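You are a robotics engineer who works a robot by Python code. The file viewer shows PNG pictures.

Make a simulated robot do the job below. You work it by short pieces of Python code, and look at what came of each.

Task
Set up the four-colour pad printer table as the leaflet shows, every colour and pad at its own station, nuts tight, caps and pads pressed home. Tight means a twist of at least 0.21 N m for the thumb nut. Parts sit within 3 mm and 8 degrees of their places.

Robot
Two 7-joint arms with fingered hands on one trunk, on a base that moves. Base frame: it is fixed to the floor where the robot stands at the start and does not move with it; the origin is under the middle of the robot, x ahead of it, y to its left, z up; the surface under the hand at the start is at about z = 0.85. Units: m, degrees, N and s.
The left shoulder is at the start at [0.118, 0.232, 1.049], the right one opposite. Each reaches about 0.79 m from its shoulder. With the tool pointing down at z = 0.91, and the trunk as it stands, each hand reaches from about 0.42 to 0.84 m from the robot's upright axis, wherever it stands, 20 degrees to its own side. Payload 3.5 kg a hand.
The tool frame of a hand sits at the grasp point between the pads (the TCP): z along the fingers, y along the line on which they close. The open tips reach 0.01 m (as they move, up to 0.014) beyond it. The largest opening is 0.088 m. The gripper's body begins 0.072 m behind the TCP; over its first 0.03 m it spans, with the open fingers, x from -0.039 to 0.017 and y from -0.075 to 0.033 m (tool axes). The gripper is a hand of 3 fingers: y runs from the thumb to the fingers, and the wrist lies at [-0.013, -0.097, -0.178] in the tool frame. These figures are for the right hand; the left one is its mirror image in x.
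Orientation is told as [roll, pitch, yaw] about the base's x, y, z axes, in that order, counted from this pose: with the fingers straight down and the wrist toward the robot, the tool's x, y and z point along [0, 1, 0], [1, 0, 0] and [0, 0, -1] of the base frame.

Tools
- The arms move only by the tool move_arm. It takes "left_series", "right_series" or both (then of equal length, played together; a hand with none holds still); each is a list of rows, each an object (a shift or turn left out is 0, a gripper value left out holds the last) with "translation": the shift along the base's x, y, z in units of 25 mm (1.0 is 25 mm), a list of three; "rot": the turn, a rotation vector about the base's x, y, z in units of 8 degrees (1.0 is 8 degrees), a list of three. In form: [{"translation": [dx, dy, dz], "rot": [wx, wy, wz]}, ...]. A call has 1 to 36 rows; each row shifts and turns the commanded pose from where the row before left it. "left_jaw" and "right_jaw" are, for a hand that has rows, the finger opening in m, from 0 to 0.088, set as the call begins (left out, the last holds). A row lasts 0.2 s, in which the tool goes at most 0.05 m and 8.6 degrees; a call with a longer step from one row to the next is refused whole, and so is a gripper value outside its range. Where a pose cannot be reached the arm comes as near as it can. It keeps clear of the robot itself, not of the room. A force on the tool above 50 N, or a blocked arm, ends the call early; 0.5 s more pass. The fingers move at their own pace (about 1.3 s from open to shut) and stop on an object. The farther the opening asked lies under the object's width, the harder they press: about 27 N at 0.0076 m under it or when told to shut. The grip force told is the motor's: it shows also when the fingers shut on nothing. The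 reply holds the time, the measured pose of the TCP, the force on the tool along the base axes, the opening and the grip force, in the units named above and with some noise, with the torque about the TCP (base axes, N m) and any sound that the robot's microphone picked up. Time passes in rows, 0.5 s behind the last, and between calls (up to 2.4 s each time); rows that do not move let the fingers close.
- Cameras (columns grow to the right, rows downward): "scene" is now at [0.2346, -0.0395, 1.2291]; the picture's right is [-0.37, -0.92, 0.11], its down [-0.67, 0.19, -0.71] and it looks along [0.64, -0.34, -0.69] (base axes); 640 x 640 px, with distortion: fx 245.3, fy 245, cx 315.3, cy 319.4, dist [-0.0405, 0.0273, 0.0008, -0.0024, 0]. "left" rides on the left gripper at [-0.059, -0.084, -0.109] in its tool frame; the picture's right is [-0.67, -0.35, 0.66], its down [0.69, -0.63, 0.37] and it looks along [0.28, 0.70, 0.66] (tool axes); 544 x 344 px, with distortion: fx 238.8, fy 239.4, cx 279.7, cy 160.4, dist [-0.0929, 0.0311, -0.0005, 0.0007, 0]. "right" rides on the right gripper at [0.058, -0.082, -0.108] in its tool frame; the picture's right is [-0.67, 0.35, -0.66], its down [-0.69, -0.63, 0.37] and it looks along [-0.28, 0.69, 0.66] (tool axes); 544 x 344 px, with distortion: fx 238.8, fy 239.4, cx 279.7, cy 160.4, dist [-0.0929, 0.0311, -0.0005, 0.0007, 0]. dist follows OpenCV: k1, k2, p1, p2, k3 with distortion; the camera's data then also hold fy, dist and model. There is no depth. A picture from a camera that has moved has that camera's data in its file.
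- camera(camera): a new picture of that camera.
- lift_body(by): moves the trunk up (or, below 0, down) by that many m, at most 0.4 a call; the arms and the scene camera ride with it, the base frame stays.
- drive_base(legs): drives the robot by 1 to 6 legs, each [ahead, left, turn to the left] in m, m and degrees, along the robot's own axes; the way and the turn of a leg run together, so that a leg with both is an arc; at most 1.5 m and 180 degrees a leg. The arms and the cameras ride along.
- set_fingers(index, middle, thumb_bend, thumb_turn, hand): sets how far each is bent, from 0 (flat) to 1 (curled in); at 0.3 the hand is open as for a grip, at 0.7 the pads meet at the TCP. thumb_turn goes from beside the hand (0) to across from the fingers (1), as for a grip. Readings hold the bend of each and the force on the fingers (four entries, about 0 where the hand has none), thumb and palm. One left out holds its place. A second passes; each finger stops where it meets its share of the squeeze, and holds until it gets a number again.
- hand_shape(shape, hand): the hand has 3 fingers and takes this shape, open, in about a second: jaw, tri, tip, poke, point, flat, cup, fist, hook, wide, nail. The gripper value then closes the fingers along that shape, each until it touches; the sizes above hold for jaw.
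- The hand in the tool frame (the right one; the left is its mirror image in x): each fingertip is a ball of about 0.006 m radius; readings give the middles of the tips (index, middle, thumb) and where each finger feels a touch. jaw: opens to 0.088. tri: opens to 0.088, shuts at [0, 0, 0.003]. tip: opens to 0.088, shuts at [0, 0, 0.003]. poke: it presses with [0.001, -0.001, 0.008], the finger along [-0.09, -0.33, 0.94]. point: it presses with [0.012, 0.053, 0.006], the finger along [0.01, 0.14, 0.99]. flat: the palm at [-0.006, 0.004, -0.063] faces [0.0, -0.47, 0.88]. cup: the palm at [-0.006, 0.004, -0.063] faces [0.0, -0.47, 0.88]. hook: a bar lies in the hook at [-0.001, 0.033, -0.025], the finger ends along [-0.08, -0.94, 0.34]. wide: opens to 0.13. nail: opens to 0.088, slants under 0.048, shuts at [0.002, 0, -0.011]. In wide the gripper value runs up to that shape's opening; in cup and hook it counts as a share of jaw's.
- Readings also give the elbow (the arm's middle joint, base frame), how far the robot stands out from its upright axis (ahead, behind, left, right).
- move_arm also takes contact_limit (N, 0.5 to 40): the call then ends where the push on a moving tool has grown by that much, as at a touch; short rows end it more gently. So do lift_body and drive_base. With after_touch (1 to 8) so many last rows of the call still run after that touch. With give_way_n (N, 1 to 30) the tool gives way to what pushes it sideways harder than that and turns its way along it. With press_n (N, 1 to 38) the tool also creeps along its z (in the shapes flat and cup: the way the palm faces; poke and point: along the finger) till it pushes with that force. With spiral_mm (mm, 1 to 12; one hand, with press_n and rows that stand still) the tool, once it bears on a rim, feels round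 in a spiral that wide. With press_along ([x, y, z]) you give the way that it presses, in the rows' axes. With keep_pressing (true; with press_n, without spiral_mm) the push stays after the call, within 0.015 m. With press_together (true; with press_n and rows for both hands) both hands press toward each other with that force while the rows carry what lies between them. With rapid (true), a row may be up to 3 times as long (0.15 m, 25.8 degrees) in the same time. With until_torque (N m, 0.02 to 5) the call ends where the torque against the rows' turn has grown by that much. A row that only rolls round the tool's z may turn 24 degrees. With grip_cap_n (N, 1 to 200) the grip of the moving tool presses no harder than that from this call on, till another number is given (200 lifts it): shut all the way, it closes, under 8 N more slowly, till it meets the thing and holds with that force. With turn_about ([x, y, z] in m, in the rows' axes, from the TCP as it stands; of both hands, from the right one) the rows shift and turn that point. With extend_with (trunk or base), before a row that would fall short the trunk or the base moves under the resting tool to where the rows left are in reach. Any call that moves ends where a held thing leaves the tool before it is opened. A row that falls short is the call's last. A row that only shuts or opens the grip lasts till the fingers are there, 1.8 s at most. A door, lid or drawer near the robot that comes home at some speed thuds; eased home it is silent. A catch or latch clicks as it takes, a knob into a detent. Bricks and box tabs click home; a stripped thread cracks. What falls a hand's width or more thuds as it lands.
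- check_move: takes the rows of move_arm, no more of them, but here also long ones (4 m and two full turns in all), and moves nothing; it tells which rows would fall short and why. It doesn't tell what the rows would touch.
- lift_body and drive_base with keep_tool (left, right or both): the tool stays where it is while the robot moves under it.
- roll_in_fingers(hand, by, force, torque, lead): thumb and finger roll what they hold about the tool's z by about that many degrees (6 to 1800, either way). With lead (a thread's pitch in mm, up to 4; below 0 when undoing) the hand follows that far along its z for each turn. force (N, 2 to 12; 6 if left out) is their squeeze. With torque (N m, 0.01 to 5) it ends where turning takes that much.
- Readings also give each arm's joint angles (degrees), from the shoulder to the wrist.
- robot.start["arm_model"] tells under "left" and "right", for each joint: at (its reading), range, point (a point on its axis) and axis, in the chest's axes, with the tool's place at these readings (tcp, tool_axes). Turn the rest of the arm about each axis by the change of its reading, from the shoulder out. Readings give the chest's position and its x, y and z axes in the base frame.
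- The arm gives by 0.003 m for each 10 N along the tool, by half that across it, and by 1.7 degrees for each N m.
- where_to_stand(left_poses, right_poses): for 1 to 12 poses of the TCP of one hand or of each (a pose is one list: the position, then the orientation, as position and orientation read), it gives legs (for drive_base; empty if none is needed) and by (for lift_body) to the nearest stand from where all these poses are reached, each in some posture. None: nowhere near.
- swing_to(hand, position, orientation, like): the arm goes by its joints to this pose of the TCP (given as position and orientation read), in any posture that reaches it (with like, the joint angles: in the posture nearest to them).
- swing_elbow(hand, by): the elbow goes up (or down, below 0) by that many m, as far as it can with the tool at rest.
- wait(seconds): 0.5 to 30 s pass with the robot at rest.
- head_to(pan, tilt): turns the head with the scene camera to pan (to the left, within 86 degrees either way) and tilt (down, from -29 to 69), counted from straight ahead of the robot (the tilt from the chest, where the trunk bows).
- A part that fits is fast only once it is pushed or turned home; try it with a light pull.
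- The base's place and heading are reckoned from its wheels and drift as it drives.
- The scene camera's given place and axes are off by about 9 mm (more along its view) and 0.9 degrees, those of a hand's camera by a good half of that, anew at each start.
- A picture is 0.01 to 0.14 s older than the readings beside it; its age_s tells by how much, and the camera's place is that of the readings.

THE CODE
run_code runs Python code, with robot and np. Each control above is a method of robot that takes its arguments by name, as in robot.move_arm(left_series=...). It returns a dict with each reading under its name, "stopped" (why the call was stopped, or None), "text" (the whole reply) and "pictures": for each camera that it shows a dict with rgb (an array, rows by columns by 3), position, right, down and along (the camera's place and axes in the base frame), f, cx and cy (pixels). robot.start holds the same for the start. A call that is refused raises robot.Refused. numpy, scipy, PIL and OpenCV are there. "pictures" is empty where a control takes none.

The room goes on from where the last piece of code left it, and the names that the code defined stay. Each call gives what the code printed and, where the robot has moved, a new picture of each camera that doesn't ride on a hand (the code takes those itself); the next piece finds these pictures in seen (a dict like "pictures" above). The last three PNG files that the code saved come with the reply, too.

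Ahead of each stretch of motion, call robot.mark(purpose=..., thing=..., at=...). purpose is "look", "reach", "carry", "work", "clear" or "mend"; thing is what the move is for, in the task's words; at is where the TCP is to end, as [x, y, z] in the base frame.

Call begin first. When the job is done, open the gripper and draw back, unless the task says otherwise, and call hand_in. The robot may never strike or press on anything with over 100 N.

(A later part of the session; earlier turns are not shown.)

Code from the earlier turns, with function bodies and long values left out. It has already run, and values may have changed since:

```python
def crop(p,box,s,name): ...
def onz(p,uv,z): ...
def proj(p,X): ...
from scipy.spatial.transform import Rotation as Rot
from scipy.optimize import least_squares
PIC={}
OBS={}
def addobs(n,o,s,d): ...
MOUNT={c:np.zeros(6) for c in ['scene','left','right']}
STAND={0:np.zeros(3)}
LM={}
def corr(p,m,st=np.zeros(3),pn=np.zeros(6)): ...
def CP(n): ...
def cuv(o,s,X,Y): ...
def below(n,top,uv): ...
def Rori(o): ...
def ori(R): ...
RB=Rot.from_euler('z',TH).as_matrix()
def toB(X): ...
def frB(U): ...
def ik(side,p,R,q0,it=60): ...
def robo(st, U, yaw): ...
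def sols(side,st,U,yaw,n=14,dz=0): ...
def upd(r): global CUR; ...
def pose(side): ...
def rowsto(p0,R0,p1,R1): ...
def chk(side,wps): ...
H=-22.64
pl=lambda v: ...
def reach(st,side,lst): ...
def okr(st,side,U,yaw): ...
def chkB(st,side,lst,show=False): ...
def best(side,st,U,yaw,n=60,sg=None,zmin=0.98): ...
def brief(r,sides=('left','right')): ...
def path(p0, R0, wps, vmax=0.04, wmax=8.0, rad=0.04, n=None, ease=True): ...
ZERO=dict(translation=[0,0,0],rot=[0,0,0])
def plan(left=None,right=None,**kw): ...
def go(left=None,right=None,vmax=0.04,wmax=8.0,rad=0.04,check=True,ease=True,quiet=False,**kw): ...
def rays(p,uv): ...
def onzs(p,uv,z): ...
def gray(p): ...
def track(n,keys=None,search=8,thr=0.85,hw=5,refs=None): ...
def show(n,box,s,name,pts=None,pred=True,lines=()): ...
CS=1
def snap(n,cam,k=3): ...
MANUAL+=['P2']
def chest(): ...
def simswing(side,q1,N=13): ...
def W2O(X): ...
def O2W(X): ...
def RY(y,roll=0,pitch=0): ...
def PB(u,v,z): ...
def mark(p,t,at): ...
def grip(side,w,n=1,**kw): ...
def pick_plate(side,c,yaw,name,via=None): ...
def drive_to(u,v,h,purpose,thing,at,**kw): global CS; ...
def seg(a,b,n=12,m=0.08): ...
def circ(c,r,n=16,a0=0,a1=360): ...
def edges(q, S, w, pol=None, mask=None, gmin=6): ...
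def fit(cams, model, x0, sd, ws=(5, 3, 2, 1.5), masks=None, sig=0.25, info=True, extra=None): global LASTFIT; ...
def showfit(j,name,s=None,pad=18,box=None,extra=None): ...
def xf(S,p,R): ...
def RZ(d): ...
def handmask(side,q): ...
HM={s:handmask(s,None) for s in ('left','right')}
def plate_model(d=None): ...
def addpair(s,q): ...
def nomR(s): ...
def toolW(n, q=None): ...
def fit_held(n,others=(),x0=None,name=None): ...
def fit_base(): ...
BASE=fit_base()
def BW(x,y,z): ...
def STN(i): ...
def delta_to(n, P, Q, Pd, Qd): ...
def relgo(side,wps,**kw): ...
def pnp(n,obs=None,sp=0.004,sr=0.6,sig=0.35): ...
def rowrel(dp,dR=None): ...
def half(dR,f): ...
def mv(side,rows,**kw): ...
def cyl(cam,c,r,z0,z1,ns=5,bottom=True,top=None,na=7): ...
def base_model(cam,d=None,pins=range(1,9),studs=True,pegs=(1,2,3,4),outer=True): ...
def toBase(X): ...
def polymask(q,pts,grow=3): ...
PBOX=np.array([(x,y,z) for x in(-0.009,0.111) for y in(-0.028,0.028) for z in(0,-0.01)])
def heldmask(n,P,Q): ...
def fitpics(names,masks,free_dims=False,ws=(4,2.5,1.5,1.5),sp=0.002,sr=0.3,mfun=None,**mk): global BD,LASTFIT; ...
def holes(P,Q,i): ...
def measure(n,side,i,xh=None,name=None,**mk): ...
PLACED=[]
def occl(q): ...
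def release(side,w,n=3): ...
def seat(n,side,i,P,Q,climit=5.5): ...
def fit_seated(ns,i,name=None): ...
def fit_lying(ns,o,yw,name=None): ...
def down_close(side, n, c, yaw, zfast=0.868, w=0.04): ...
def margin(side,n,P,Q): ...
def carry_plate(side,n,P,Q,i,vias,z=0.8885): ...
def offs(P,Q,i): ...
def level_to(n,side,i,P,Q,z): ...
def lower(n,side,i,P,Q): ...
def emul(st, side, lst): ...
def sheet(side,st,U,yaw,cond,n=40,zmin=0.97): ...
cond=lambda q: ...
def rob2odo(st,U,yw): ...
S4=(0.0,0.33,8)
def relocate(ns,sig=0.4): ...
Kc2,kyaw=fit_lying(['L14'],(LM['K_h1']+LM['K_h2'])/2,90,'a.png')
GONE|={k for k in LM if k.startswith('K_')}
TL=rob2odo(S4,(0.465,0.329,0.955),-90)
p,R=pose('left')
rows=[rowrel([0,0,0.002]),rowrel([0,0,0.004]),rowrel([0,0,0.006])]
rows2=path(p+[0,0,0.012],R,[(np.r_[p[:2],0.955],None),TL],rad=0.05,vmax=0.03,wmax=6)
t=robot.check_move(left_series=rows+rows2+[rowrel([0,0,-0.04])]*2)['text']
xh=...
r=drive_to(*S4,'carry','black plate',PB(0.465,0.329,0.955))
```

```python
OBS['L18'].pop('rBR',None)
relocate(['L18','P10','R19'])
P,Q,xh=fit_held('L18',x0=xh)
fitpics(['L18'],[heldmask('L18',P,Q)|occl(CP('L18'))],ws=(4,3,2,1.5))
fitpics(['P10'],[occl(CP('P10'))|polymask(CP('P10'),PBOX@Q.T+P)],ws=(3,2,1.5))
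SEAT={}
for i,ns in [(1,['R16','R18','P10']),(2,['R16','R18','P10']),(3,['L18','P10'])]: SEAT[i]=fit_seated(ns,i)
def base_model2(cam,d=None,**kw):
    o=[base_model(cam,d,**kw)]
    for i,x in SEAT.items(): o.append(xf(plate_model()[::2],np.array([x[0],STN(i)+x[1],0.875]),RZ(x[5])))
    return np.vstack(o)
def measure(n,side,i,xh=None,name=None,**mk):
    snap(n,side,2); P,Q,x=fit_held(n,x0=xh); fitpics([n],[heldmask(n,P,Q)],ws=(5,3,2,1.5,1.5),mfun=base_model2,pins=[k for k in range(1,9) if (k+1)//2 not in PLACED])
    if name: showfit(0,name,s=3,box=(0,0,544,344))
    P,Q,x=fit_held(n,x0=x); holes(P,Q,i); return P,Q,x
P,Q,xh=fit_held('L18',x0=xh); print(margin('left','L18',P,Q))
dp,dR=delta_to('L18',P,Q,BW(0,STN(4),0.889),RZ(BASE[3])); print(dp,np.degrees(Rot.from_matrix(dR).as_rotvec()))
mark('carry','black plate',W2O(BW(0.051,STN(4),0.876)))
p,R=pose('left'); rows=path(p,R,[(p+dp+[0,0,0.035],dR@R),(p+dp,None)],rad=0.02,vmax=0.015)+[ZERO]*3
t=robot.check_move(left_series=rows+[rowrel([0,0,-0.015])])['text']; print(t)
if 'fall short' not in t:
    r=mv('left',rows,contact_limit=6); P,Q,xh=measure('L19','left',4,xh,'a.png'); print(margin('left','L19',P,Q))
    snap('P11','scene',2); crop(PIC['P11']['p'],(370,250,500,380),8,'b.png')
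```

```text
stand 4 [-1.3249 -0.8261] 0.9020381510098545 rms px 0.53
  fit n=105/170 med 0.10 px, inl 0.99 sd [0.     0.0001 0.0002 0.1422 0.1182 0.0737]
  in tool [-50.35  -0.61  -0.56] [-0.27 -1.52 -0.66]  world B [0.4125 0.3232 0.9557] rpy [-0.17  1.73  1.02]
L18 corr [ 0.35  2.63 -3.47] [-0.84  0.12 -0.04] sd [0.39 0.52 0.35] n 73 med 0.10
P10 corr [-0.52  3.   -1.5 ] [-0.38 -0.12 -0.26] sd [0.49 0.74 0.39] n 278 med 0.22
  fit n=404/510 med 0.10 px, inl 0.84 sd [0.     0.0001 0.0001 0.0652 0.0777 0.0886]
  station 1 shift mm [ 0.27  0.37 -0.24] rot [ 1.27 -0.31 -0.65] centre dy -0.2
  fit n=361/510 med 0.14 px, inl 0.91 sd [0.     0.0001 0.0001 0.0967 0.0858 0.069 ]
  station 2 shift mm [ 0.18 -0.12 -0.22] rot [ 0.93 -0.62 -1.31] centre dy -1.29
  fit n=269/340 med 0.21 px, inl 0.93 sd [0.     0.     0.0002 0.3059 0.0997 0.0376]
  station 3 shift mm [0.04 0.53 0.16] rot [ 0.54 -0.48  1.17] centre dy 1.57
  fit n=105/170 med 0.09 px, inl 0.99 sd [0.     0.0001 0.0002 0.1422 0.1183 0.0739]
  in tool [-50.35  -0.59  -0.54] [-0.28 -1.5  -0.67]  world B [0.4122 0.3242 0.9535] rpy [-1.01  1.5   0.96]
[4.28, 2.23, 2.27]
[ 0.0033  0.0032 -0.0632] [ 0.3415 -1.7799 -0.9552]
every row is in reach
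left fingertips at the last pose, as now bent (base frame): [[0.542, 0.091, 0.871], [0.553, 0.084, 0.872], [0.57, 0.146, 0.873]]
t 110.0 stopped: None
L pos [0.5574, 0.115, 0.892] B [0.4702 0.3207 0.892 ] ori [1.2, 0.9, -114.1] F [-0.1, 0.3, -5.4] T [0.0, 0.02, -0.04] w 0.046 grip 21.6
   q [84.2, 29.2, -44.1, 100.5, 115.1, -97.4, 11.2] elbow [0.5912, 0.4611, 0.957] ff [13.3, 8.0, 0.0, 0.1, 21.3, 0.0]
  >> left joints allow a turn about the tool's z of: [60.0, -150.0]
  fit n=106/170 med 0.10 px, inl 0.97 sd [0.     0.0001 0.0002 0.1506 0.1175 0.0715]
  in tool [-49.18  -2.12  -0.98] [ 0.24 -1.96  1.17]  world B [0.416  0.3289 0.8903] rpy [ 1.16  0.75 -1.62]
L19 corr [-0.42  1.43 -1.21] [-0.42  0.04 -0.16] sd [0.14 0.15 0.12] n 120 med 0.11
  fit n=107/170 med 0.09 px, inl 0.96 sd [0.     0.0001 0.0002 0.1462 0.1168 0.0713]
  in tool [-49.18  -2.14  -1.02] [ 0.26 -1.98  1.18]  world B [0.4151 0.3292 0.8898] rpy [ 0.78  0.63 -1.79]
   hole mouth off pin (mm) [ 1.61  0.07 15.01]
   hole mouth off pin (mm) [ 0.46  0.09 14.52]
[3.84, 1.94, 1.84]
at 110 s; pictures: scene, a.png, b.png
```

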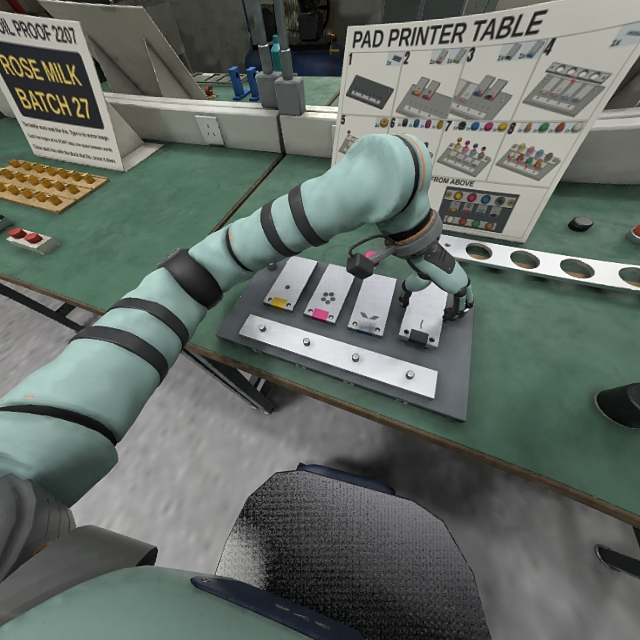

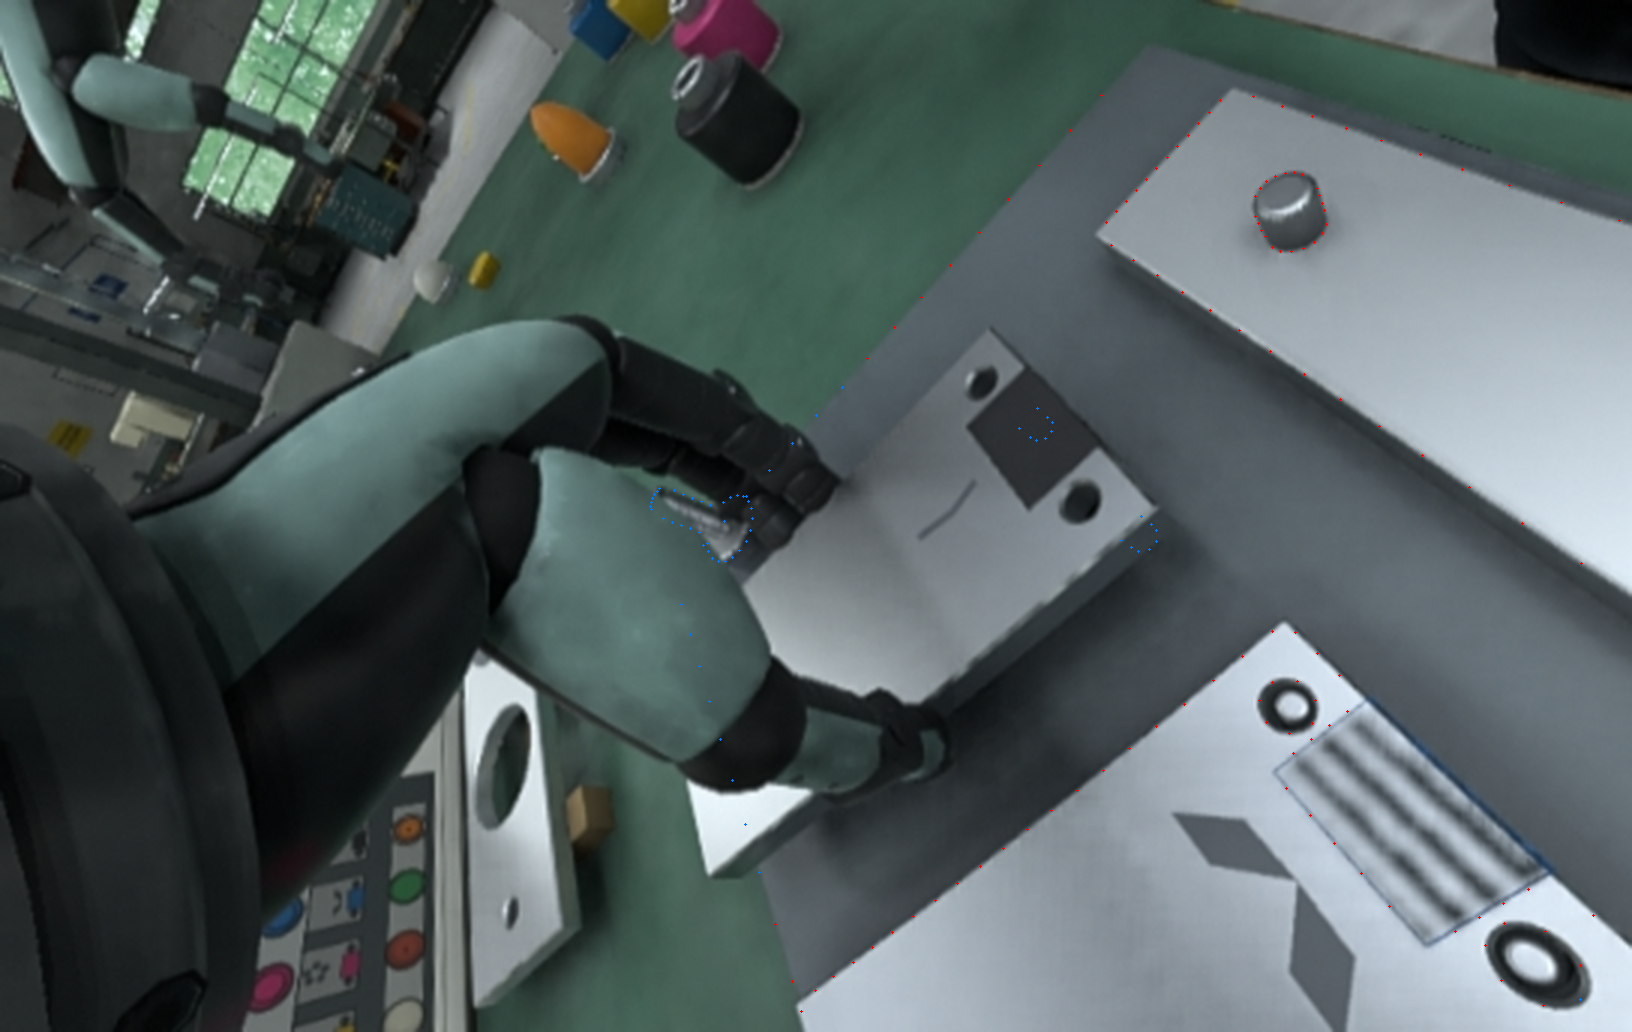

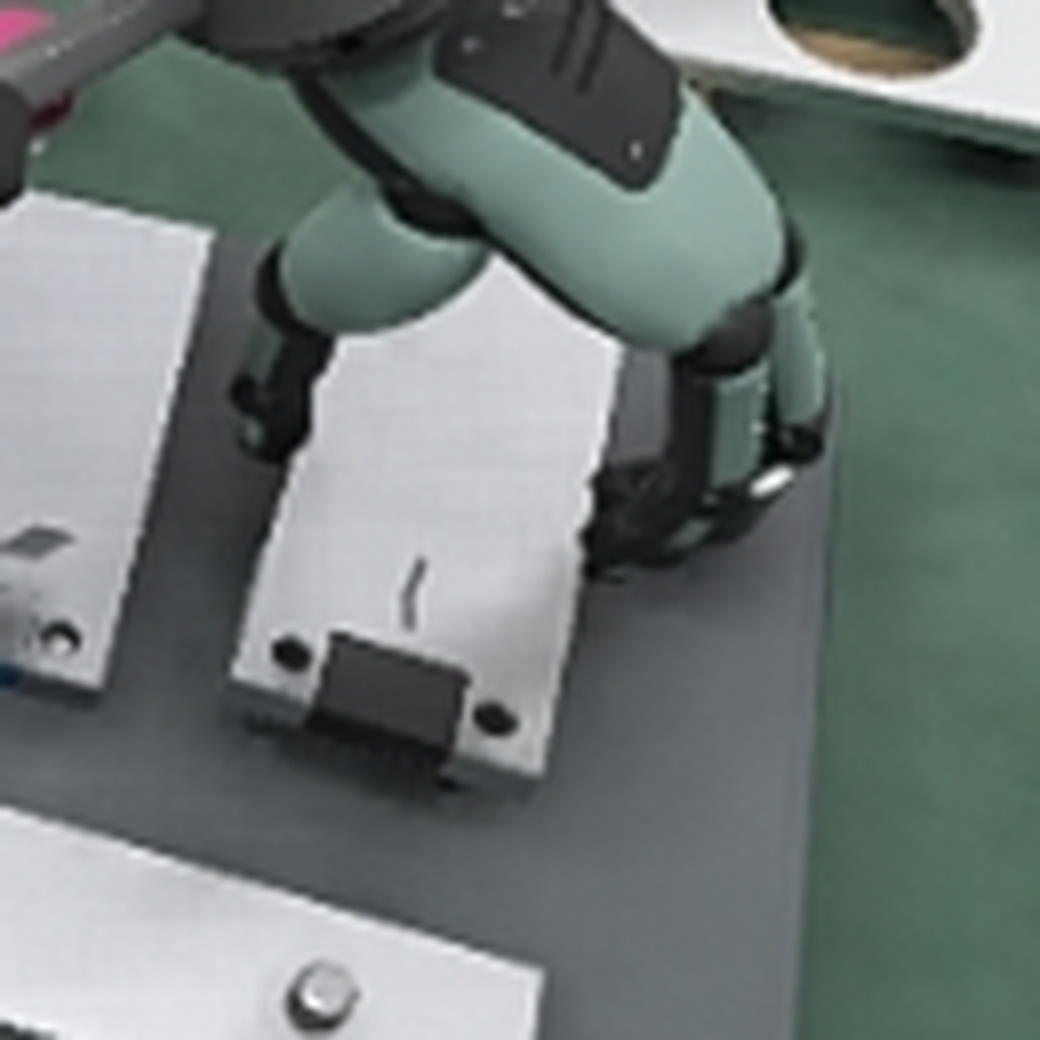

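```python
r=level_to('L19','left',4,P,Q,0.8855)
P,Q,xh=measure('L20','left',4,xh,'a.png'); print(margin('left','L20',P,Q))
if np.linalg.norm(offs(P,Q,4)[:,:2],axis=1).max()<0.0011:
    r=lower('L20','left',4,P,Q)
    P,Q,xh=measure('L21','left',4,xh,'a.png'); print(margin('left','L21',P,Q))
```

```text
t 111.3 stopped: None
L pos [0.5575, 0.1172, 0.8894] B [0.4694 0.3228 0.8894] ori [2.4, 0.6, -112.5] F [-1.1, 0.5, -5.3] T [0.03, 0.0, -0.01] w 0.0458 grip 21.2
   q [83.1, 29.9, -44.1, 102.8, 112.2, -96.1, 12.8] elbow [0.5917, 0.4697, 0.9522] ff [12.7, 7.7, 0.0, 0.1, 20.5, 0.0]
  >> left joints allow a turn about the tool's z of: [70.0, -140.0]
  fit n=107/170 med 0.08 px, inl 0.97 sd [0.     0.0001 0.0002 0.1334 0.1133 0.0706]
  in tool [-49.86  -1.05  -0.47] [-0.24 -1.45 -0.27]  world B [0.4136 0.3286 0.8864] rpy [ 0.33 -0.91  1.59]
L20 corr [-0.19  0.32 -2.1 ] [-0.52 -0.03 -0.19] sd [0.18 0.16 0.12] n 118 med 0.11
  fit n=107/170 med 0.09 px, inl 0.96 sd [0.     0.0001 0.0002 0.1346 0.1138 0.0707]
  in tool [-49.87  -1.06  -0.47] [-0.25 -1.45 -0.27]  world B [0.4134 0.3279 0.885 ] rpy [-0.15 -1.13  1.41]
   hole mouth off pin (mm) [-0.75 -1.41 10.  ]
   hole mouth off pin (mm) [ 0.12 -1.4  10.1 ]
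[3.98, 2.21, 2.67]
at 111 s; pictures: scene, a.png
```

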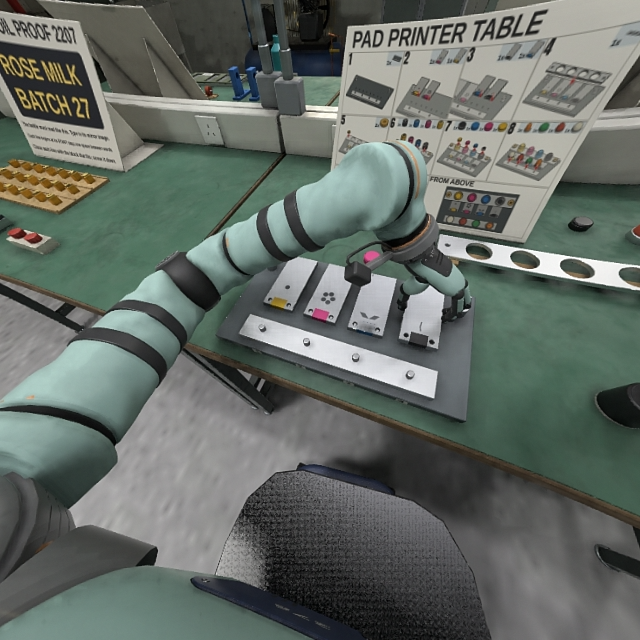

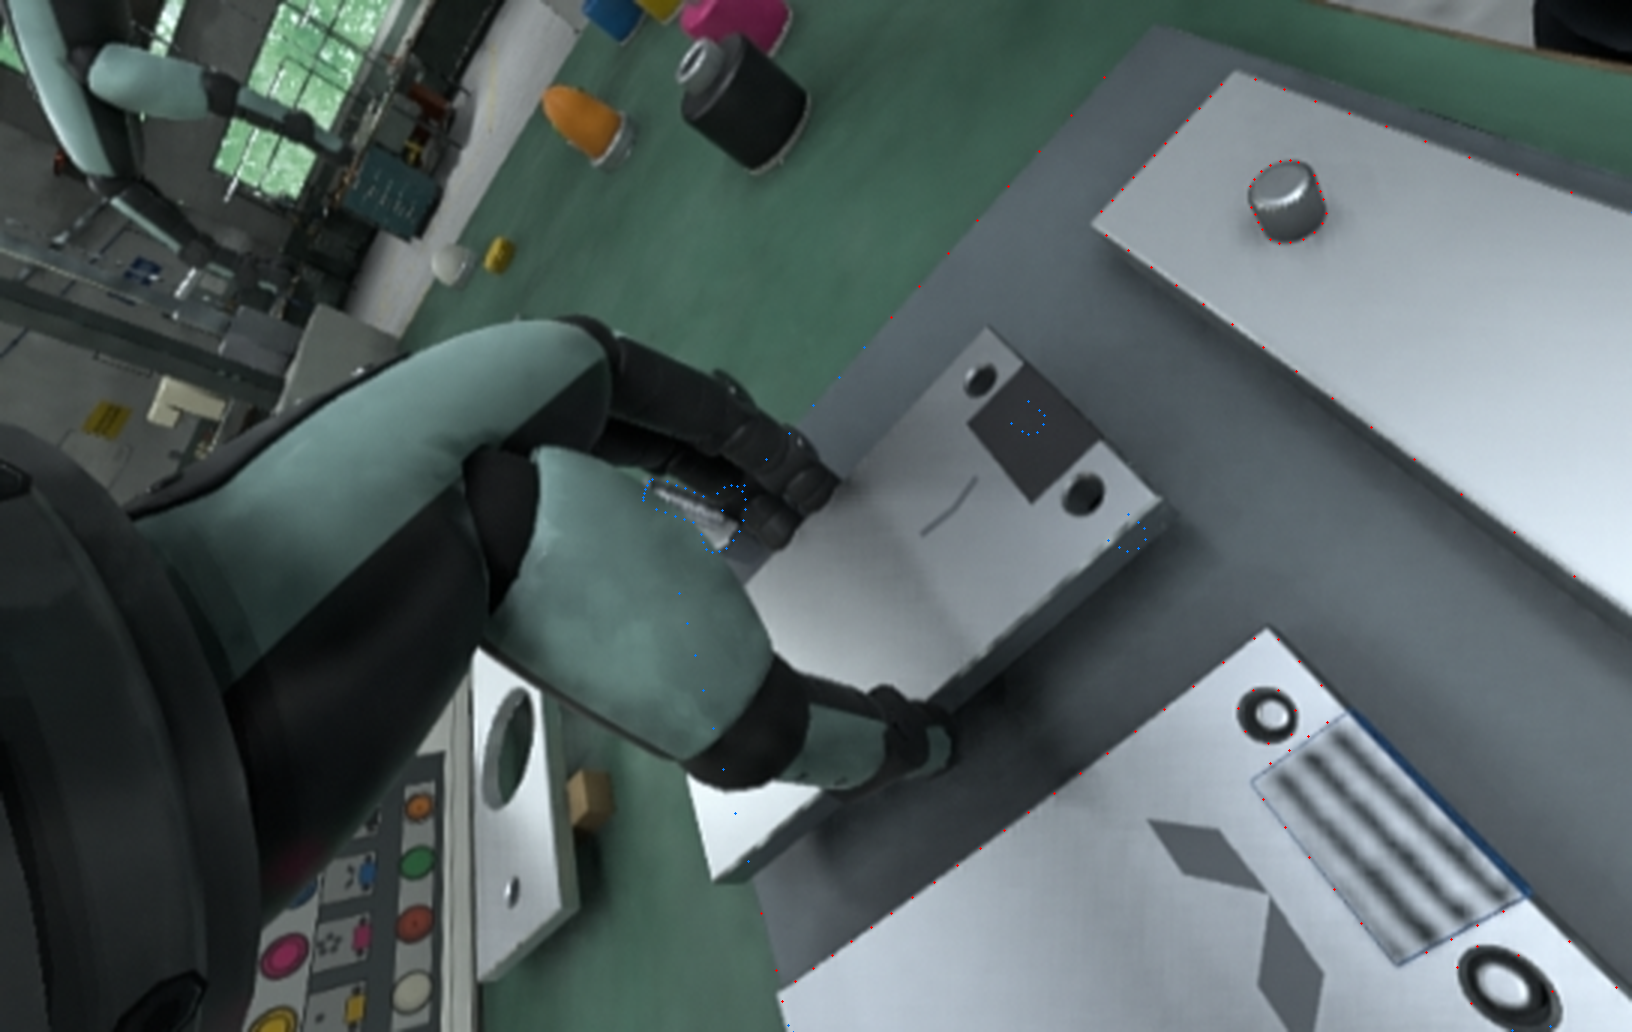

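```python
dp,dR=delta_to('L20',P,Q,BW(0,STN(4),0.875),RZ(BASE[3])); print(dp)
rows=[rowrel(np.r_[dp[:2]*0.67,0],half(dR,0.6)),rowrel([0,0,-0.0003])]+[rowrel([0,0,dp[2]/6])]*6+[rowrel([0,0,-0.001])]*4
r=mv('left',rows,contact_limit=5.0)
P,Q,xh=measure('L21','left',4,xh,'a.png'); print(margin('left','L21',P,Q))
```

```text
[ 0.0005 -0.     -0.011 ]
t 113.8 stopped: stopped in row 10 (left hand): the force on the tool changed by as much as was asked; the commanded pose now lies on the row's line, as far along as the tool got
L pos [0.5584, 0.1173, 0.878] B [0.4702 0.3232 0.878 ] ori [1.8, 0.5, -113.0] F [0.6, 0.1, -3.3] T [-0.03, 0.07, -0.02] w 0.0461 grip 20.9
   q [81.8, 29.6, -44.3, 102.1, 111.8, -95.6, 11.0] elbow [0.589, 0.47, 0.9469] ff [12.7, 7.7, 0.1, 0.1, 20.6, 0.0]
  >> left joints allow a turn about the tool's z of: [70.0, -140.0]
  >> stopped in row 10 (left hand): the force on the tool changed by as much as was asked; the commanded pose now lies on the row's line, as far along as the tool got
  fit n=110/170 med 0.11 px, inl 0.92 sd [0.     0.0002 0.0002 0.1371 0.1202 0.0758]
  in tool [-50.    -1.01  -0.6 ] [-0.57 -1.45 -0.63]  world B [0.4147 0.3301 0.8784] rpy [-0.23 -0.39  1.32]
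L21 corr [-0.82  0.21 -3.73] [-0.43 -0.04 -0.07] sd [0.12 0.11 0.1 ] n 117 med 0.10
  fit n=110/170 med 0.11 px, inl 0.91 sd [0.     0.0002 0.0002 0.1376 0.1212 0.0763]
  in tool [-50.    -1.    -0.58] [-0.56 -1.44 -0.61]  world B [0.4141 0.3292 0.8753] rpy [-0.62 -0.59  1.24]
   hole mouth off pin (mm) [-0.06 -0.22  0.12]
   hole mouth off pin (mm) [ 0.7  -0.21  0.51]
[4.13, 2.5, 2.61]
at 114 s; pictures: scene, a.png
```

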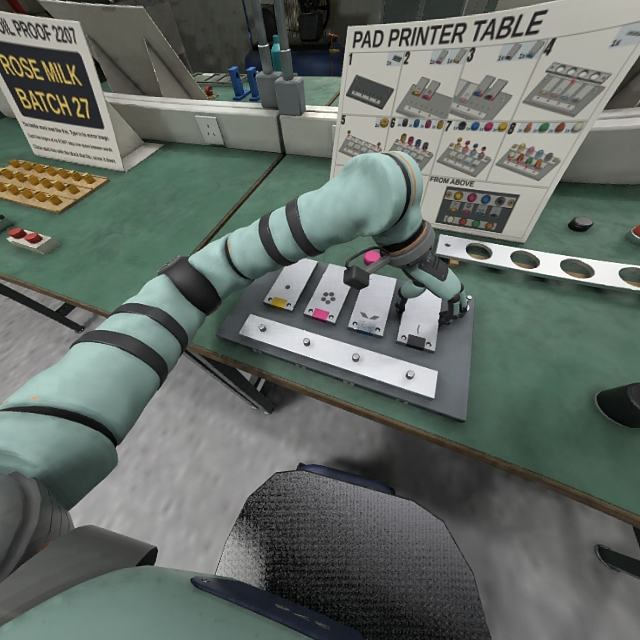

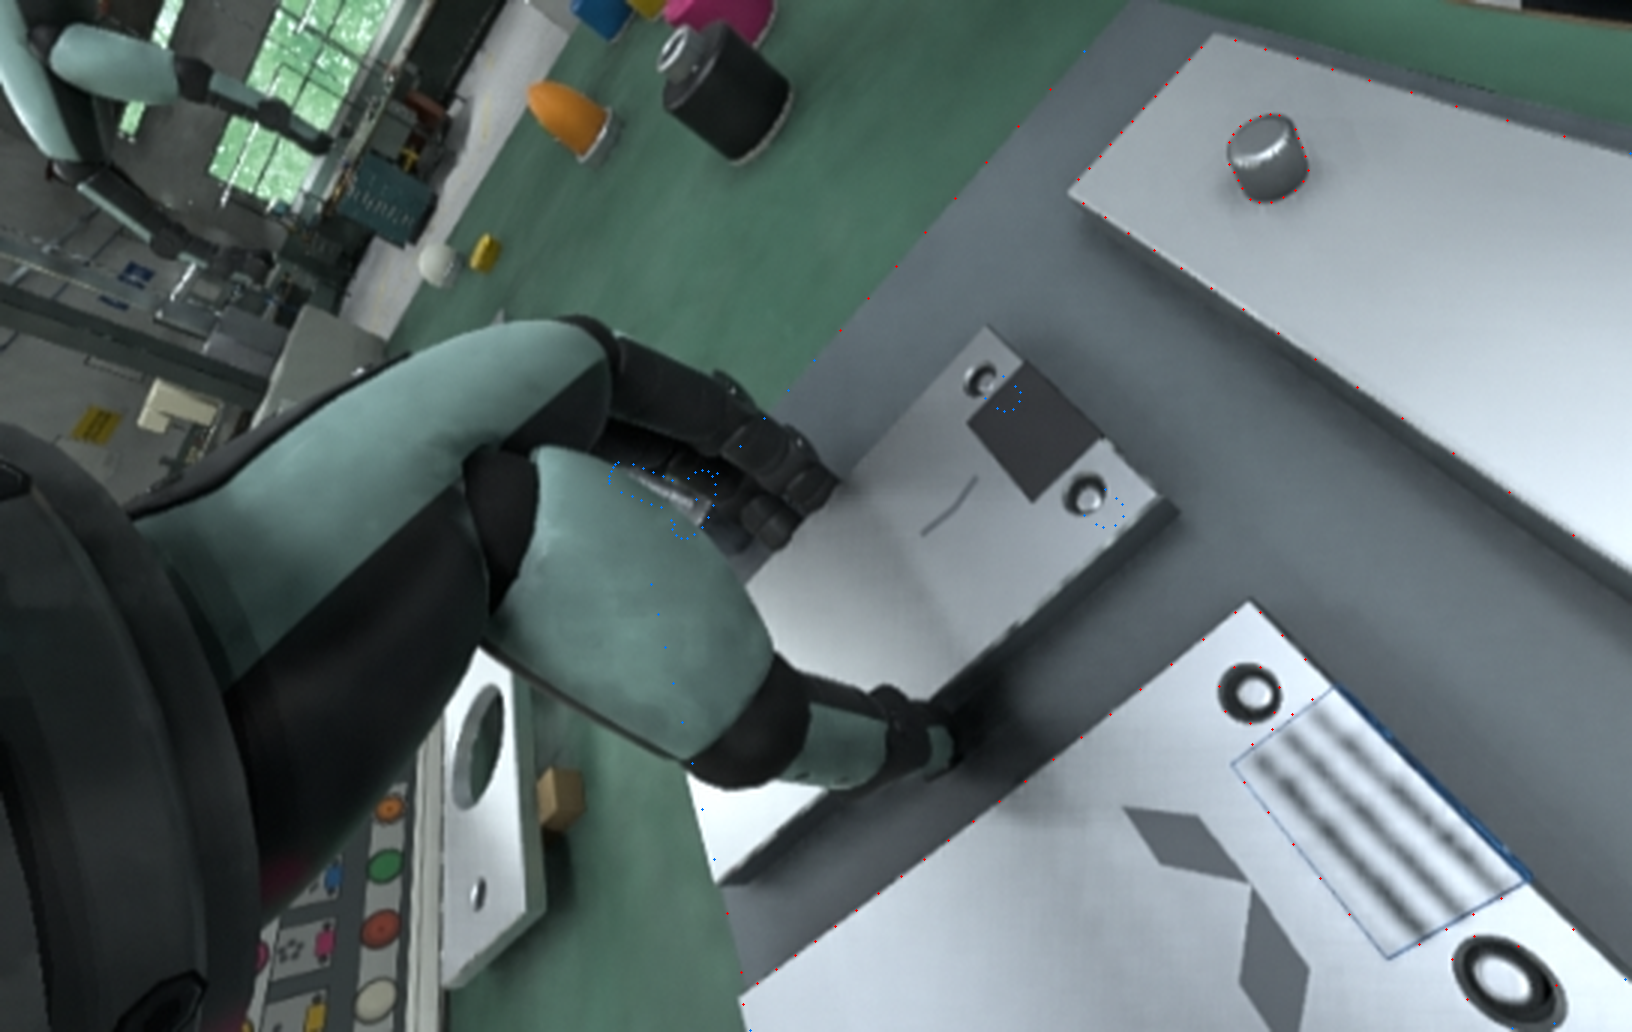

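```python
def rail_model(d=None):
    hl,hw,R1,r2=RD if d is None else d
    o=[circ((0,y,0),R1,24) for y in (0.114,0.038,-0.038,-0.114)]+[circ((0,y,0),r2,12) for y in (0.17,-0.17)]
    o+=[seg((hw,-hl,0),(hw,hl,0),60,0.01),seg((-hw,-hl,0),(-hw,hl,0),60,0.01),seg((-hw,hl,0),(hw,hl,0),12),seg((-hw,-hl,0),(hw,-hl,0),12)]
    return np.vstack(o)
RD=np.array([0.188,0.029,0.0235,0.0047])
Rc=(LM['rhL']+LM['rhR'])/2; e=LM['rhL']-LM['rhR']; ry=np.degrees(np.arctan2(e[1],e[0]))-90
ns=['R19','R0','R1','L1','P2','P1']
x=fit([CP(n) for n in ns],lambda x:xf(rail_model(x[4:]),x[:3],RZ(x[3])),np.r_[Rc,ry,RD],[.003]*3+[1]+[.002]*4,masks=[HM.get(PIC[n]['cam']) for n in ns])
print(toB(x[:3]),x[3]-H,x[4:]*1000); RD=x[4:]; RAIL0=x[:4].copy()
showfit(0,'a.png',s=4,box=(0,0,300,260))
print('thick',below('L19',onz(CP('L19'),cuv((0,0),3,566,928),x[2]),cuv((0,0),3,582,931)))
q=CP('R19'); 
for uv in [(563,630),(590,655),(608,640),(583,615),(660,508),(683,527)]: print(toB(onz(q,cuv((0,0),2.8,*uv),0.861))-toB(x[:3]))
def RP(y,z): return W2O(np.r_[(RAIL0[:3]+RZ(RAIL0[3])@[0,y,0])[:2],z])
pl_,Rl=pose('left'); pr,Rr=pose('right'); ryaw=RAIL0[3]-H
for yl,yr in [(0.105,-0.105),(0.165,-0.105)]:
    w_l=[(pl_+[0,0,0.08],ori(Rl)),(RP(yl,0.93),ori(RY(ryaw))),(RP(yl,0.866),ori(RY(ryaw))),(RP(yl,0.94),ori(RY(ryaw))),(W2O(BW(0.078,yl,0.94)),ori(RY(0))),(W2O(BW(0.078,yl,0.885)),ori(RY(0)))]
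    w_r=[(pr,ori(Rr)),(RP(yr,0.93),ori(RY(ryaw))),(RP(yr,0.866),ori(RY(ryaw))),(RP(yr,0.94),ori(RY(ryaw))),(W2O(BW(0.078,yr,0.94)),ori(RY(0))),(W2O(BW(0.078,yr,0.885)),ori(RY(0)))]
    def rws(side,w):
        p,R=pose(side); o=[]
        for P_,o_ in w: R1=Rori(o_); o.append(rowsto(p,R,P_,R1)); p,R=np.array(P_),R1
        return o
    print(yl,yr,robot.check_move(left_series=rws('left',w_l),right_series=rws('right',w_r))['text'])
```

```text
fit n=1433/1584 med 0.13 px, inl 0.96 sd [0.0001 0.     0.0001 0.0127 0.0001 0.     0.     0.0001]
[0.6456 0.1352 0.8691] -0.258358259251775 [187.9255  28.7878  23.0995   4.45  ]
thick (np.float64(0.005399999999999999), np.float64(1.331797445953866))
[-0.0379 -0.143  -0.0081]
[-0.0388 -0.1579 -0.0081]
[-0.0292 -0.1607 -0.0081]
[-0.0278 -0.1461 -0.0081]
[ 0.0364 -0.1466 -0.0081]
[ 0.0375 -0.1611 -0.0081]
0.105 -0.105 every row is in reach
left fingertips at the last pose, as now bent (base frame): [[0.696, 0.292, 0.881], [0.702, 0.304, 0.882], [0.641, 0.321, 0.881]]
right fingertips at the last pose, as now bent (base frame): [[0.623, 0.104, 0.881], [0.617, 0.091, 0.882], [0.551, 0.13, 0.882]]
0.165 -0.105 every row is in reach
left fingertips at the last pose, as now bent (base frame): [[0.72, 0.347, 0.881], [0.726, 0.359, 0.882], [0.665, 0.376, 0.881]]
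right fingertips at the last pose, as now bent (base frame): [[0.623, 0.104, 0.881], [0.617, 0.091, 0.882], [0.551, 0.13, 0.882]]
at 114 s; pictures: scene, a.png
```

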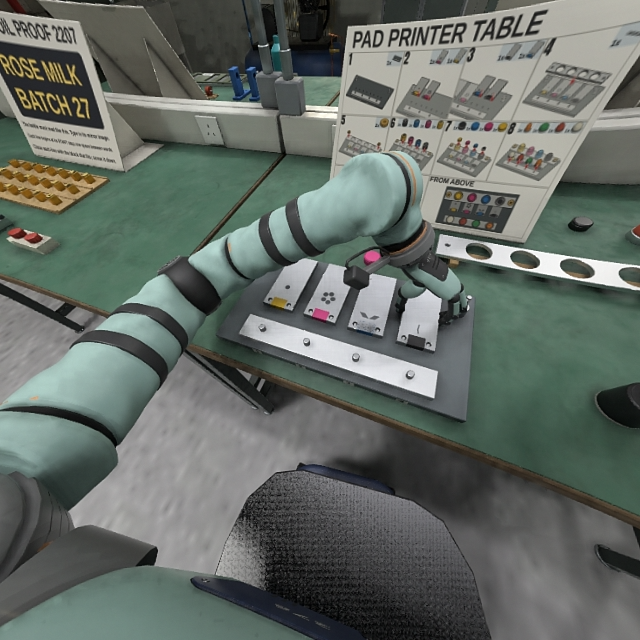

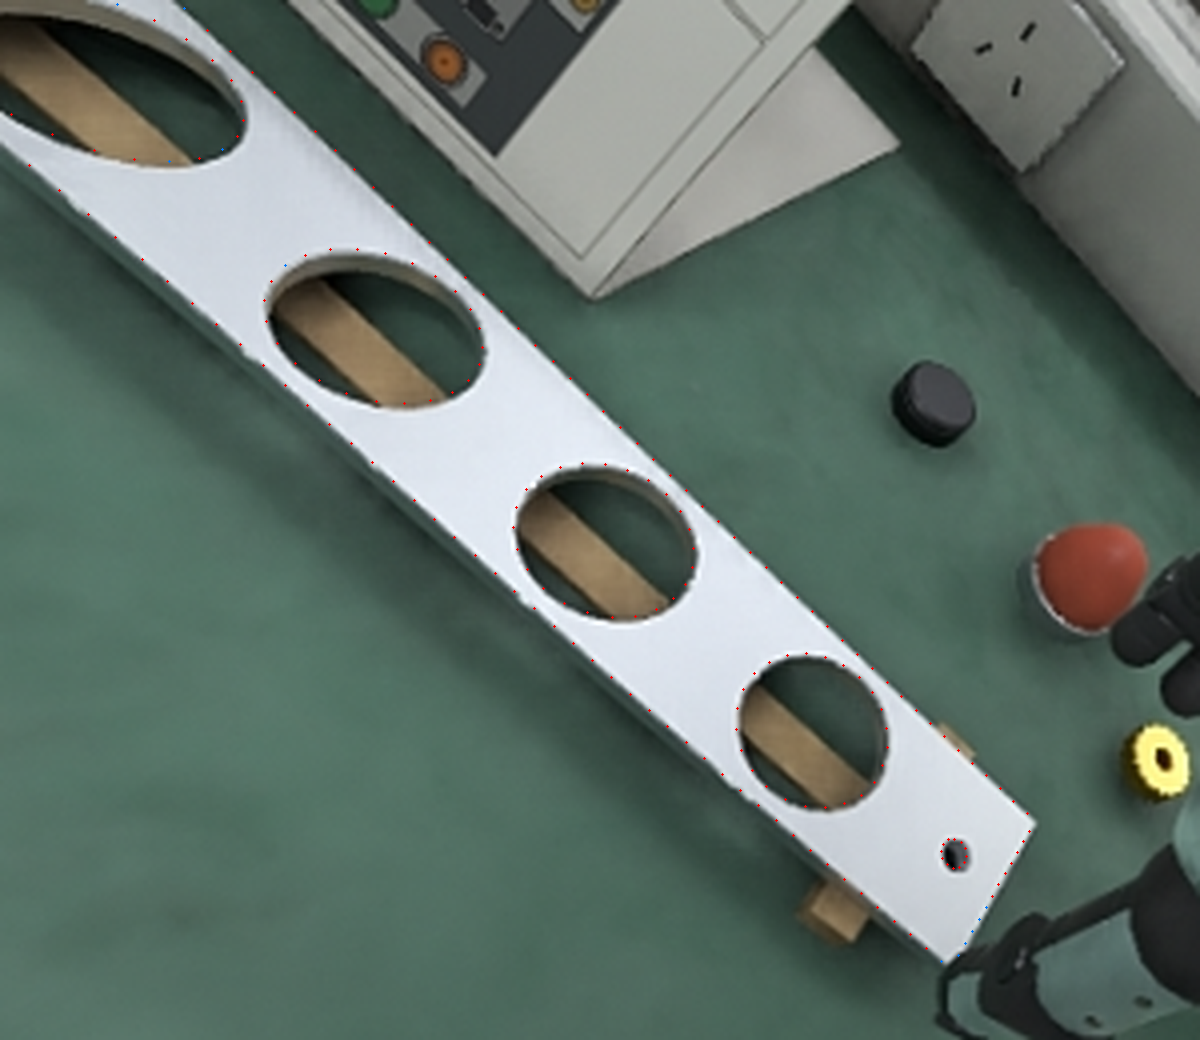

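```python
print('leaflet corner',toB(onz(CP('R19'),cuv((0,0),2.8,415,209),0.851)),toB(onz(CP('L0'),cuv((280,0),5,127,567),0.851)))
GY=0.112
mark('clear','black plate',pl_+[0,0,0.06])
r=mv('left',[ZERO]*3+[rowrel([0,0,d]) for d in (0.006,0.014,0.022)],left_jaw=0.061); PLACED.append(4)
pl_,Rl=pose('left'); pr,Rr=pose('right')
mark('reach','rail',RP(GY,0.87))
a=plan(left=[(np.r_[pl_[:2],0.955],None),(RP(GY,0.95)-frB([0.01,0,0]),RY(ryaw)),(RP(GY,0.90),None)],right=[(RP(-GY,0.95),RY(ryaw)),(RP(-GY,0.90),None)],rad=0.04,vmax=0.035)
a={k:v+[ZERO]*3 for k,v in a.items()}
t=robot.check_move(**a)['text']; print(t)
if 'fall short' not in t:
    r=upd(robot.move_arm(**a,left_jaw=0.072,right_jaw=0.072)); brief(r)
    snap('L22','left',2); snap('R20','right',2); snap('P12','scene',2)
    def fit_rail(ns,x0,sd=[.004]*3+[1.5]*3,ws=(6,4,2.5,1.5,1.5),masks=None):
        T=lambda x:(x[:3],RB@Rot.from_euler('xyz',x[3:],degrees=True).as_matrix())
        x=fit([CP(n) for n in ns],lambda x:xf(rail_model(),*T(x)),x0,sd,masks=masks or [HM.get(PIC[n]['cam']) for n in ns],ws=ws)
        print('  rail',toB(x[:3]),x[3:].round(2)); return x,*T(x)
    x0=np.r_[RAIL0[:3],0,0,ryaw]; GR={}
    for n,side,y,name in [('L22','left',GY,'a.png'),('R20','right',-GY,'b.png')]:
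        x,P,Q=fit_rail([n],x0); showfit(0,name,s=3,box=(0,0,544,344)); p_,R_=toolW(n); GR[side]=P+Q@[0,y,0]-p_
        print('  grip point in tool',(R_.T@GR[side]*1000).round(1),'axis in tool',(R_.T@Q[:,1]).round(4))
```

```text
leaflet corner [0.7152 0.162  0.851 ] [0.7161 0.5833 0.851 ]
t 116.1 stopped: None
L pos [0.5559, 0.1177, 0.9203] B [0.4678 0.3226 0.9203] ori [1.9, 0.5, -112.8] F [0.6, 0.0, 0.5] T [0.0, 0.0, 0.0] w 0.0615 grip 0.0
   q [87.7, 31.1, -43.6, 101.5, 117.4, -97.2, 14.1] elbow [0.5967, 0.4641, 0.9785] ff [0.1, 0.0, 0.0, 0.0, 0.0, 0.0]
  >> left joints allow a turn about the tool's z of: [60.0, -150.0]
every row is in reach
left fingertips at the last pose, as now bent (base frame): [[0.726, -0.05, 0.896], [0.73, -0.037, 0.896], [0.66, -0.015, 0.896]]
right fingertips at the last pose, as now bent (base frame): [[0.637, -0.246, 0.896], [0.632, -0.259, 0.897], [0.566, -0.22, 0.897]]
t 120.3 stopped: None
L pos [0.6907, -0.0304, 0.8995] B [0.6492 0.2378 0.8995] ori [0.1, -0.2, -24.3] F [-0.5, -0.4, 0.3] T [0.01, 0.03, -0.03] w 0.0727 grip 0.1
   q [110.9, 4.5, -63.7, 49.4, 79.1, -92.3, 87.4] elbow [0.5402, 0.301, 1.0497] ff [0.1, 0.1, 0.0, 0.1, 0.0, 0.1]
R pos [0.602, -0.2345, 0.9005] B [0.6459 0.0153 0.9005] ori [0.1, 0.1, -23.8] F [-0.4, 0.4, -0.1] T [-0.01, 0.0, -0.02] w 0.0728 grip 0.1
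   q [121.4, 94.2, -110.5, 103.2, 93.3, -56.4, 65.2] elbow [0.2248, -0.2376, 1.1444] ff [0.0, 0.0, 0.1, 0.0, 0.0, 0.0]
  >> left joints allow a turn about the tool's z of: [70.0, -10.0]
  >> right joints allow a turn about the tool's z of: [110.0, -110.0]
  fit n=126/264 med 0.18 px, inl 0.79 sd [0.0001 0.0001 0.0001 0.075  0.1042 0.0509]
  rail [0.6461 0.1385 0.8681] [ 0.19  0.29 -0.04]
  grip point in tool [ 0.4 -1.4 30.5] axis in tool [ 0.9999 -0.0101  0.0011]
  fit n=139/264 med 0.14 px, inl 0.73 sd [0.0001 0.0001 0.0001 0.0649 0.0949 0.049 ]
  rail [0.6458 0.1346 0.8682] [-0.29  0.47 -0.3 ]
  grip point in tool [ 0.6  1.  30.2] axis in tool [1.     0.0015 0.0069]
at 120 s; pictures: scene, a.png, b.png
```

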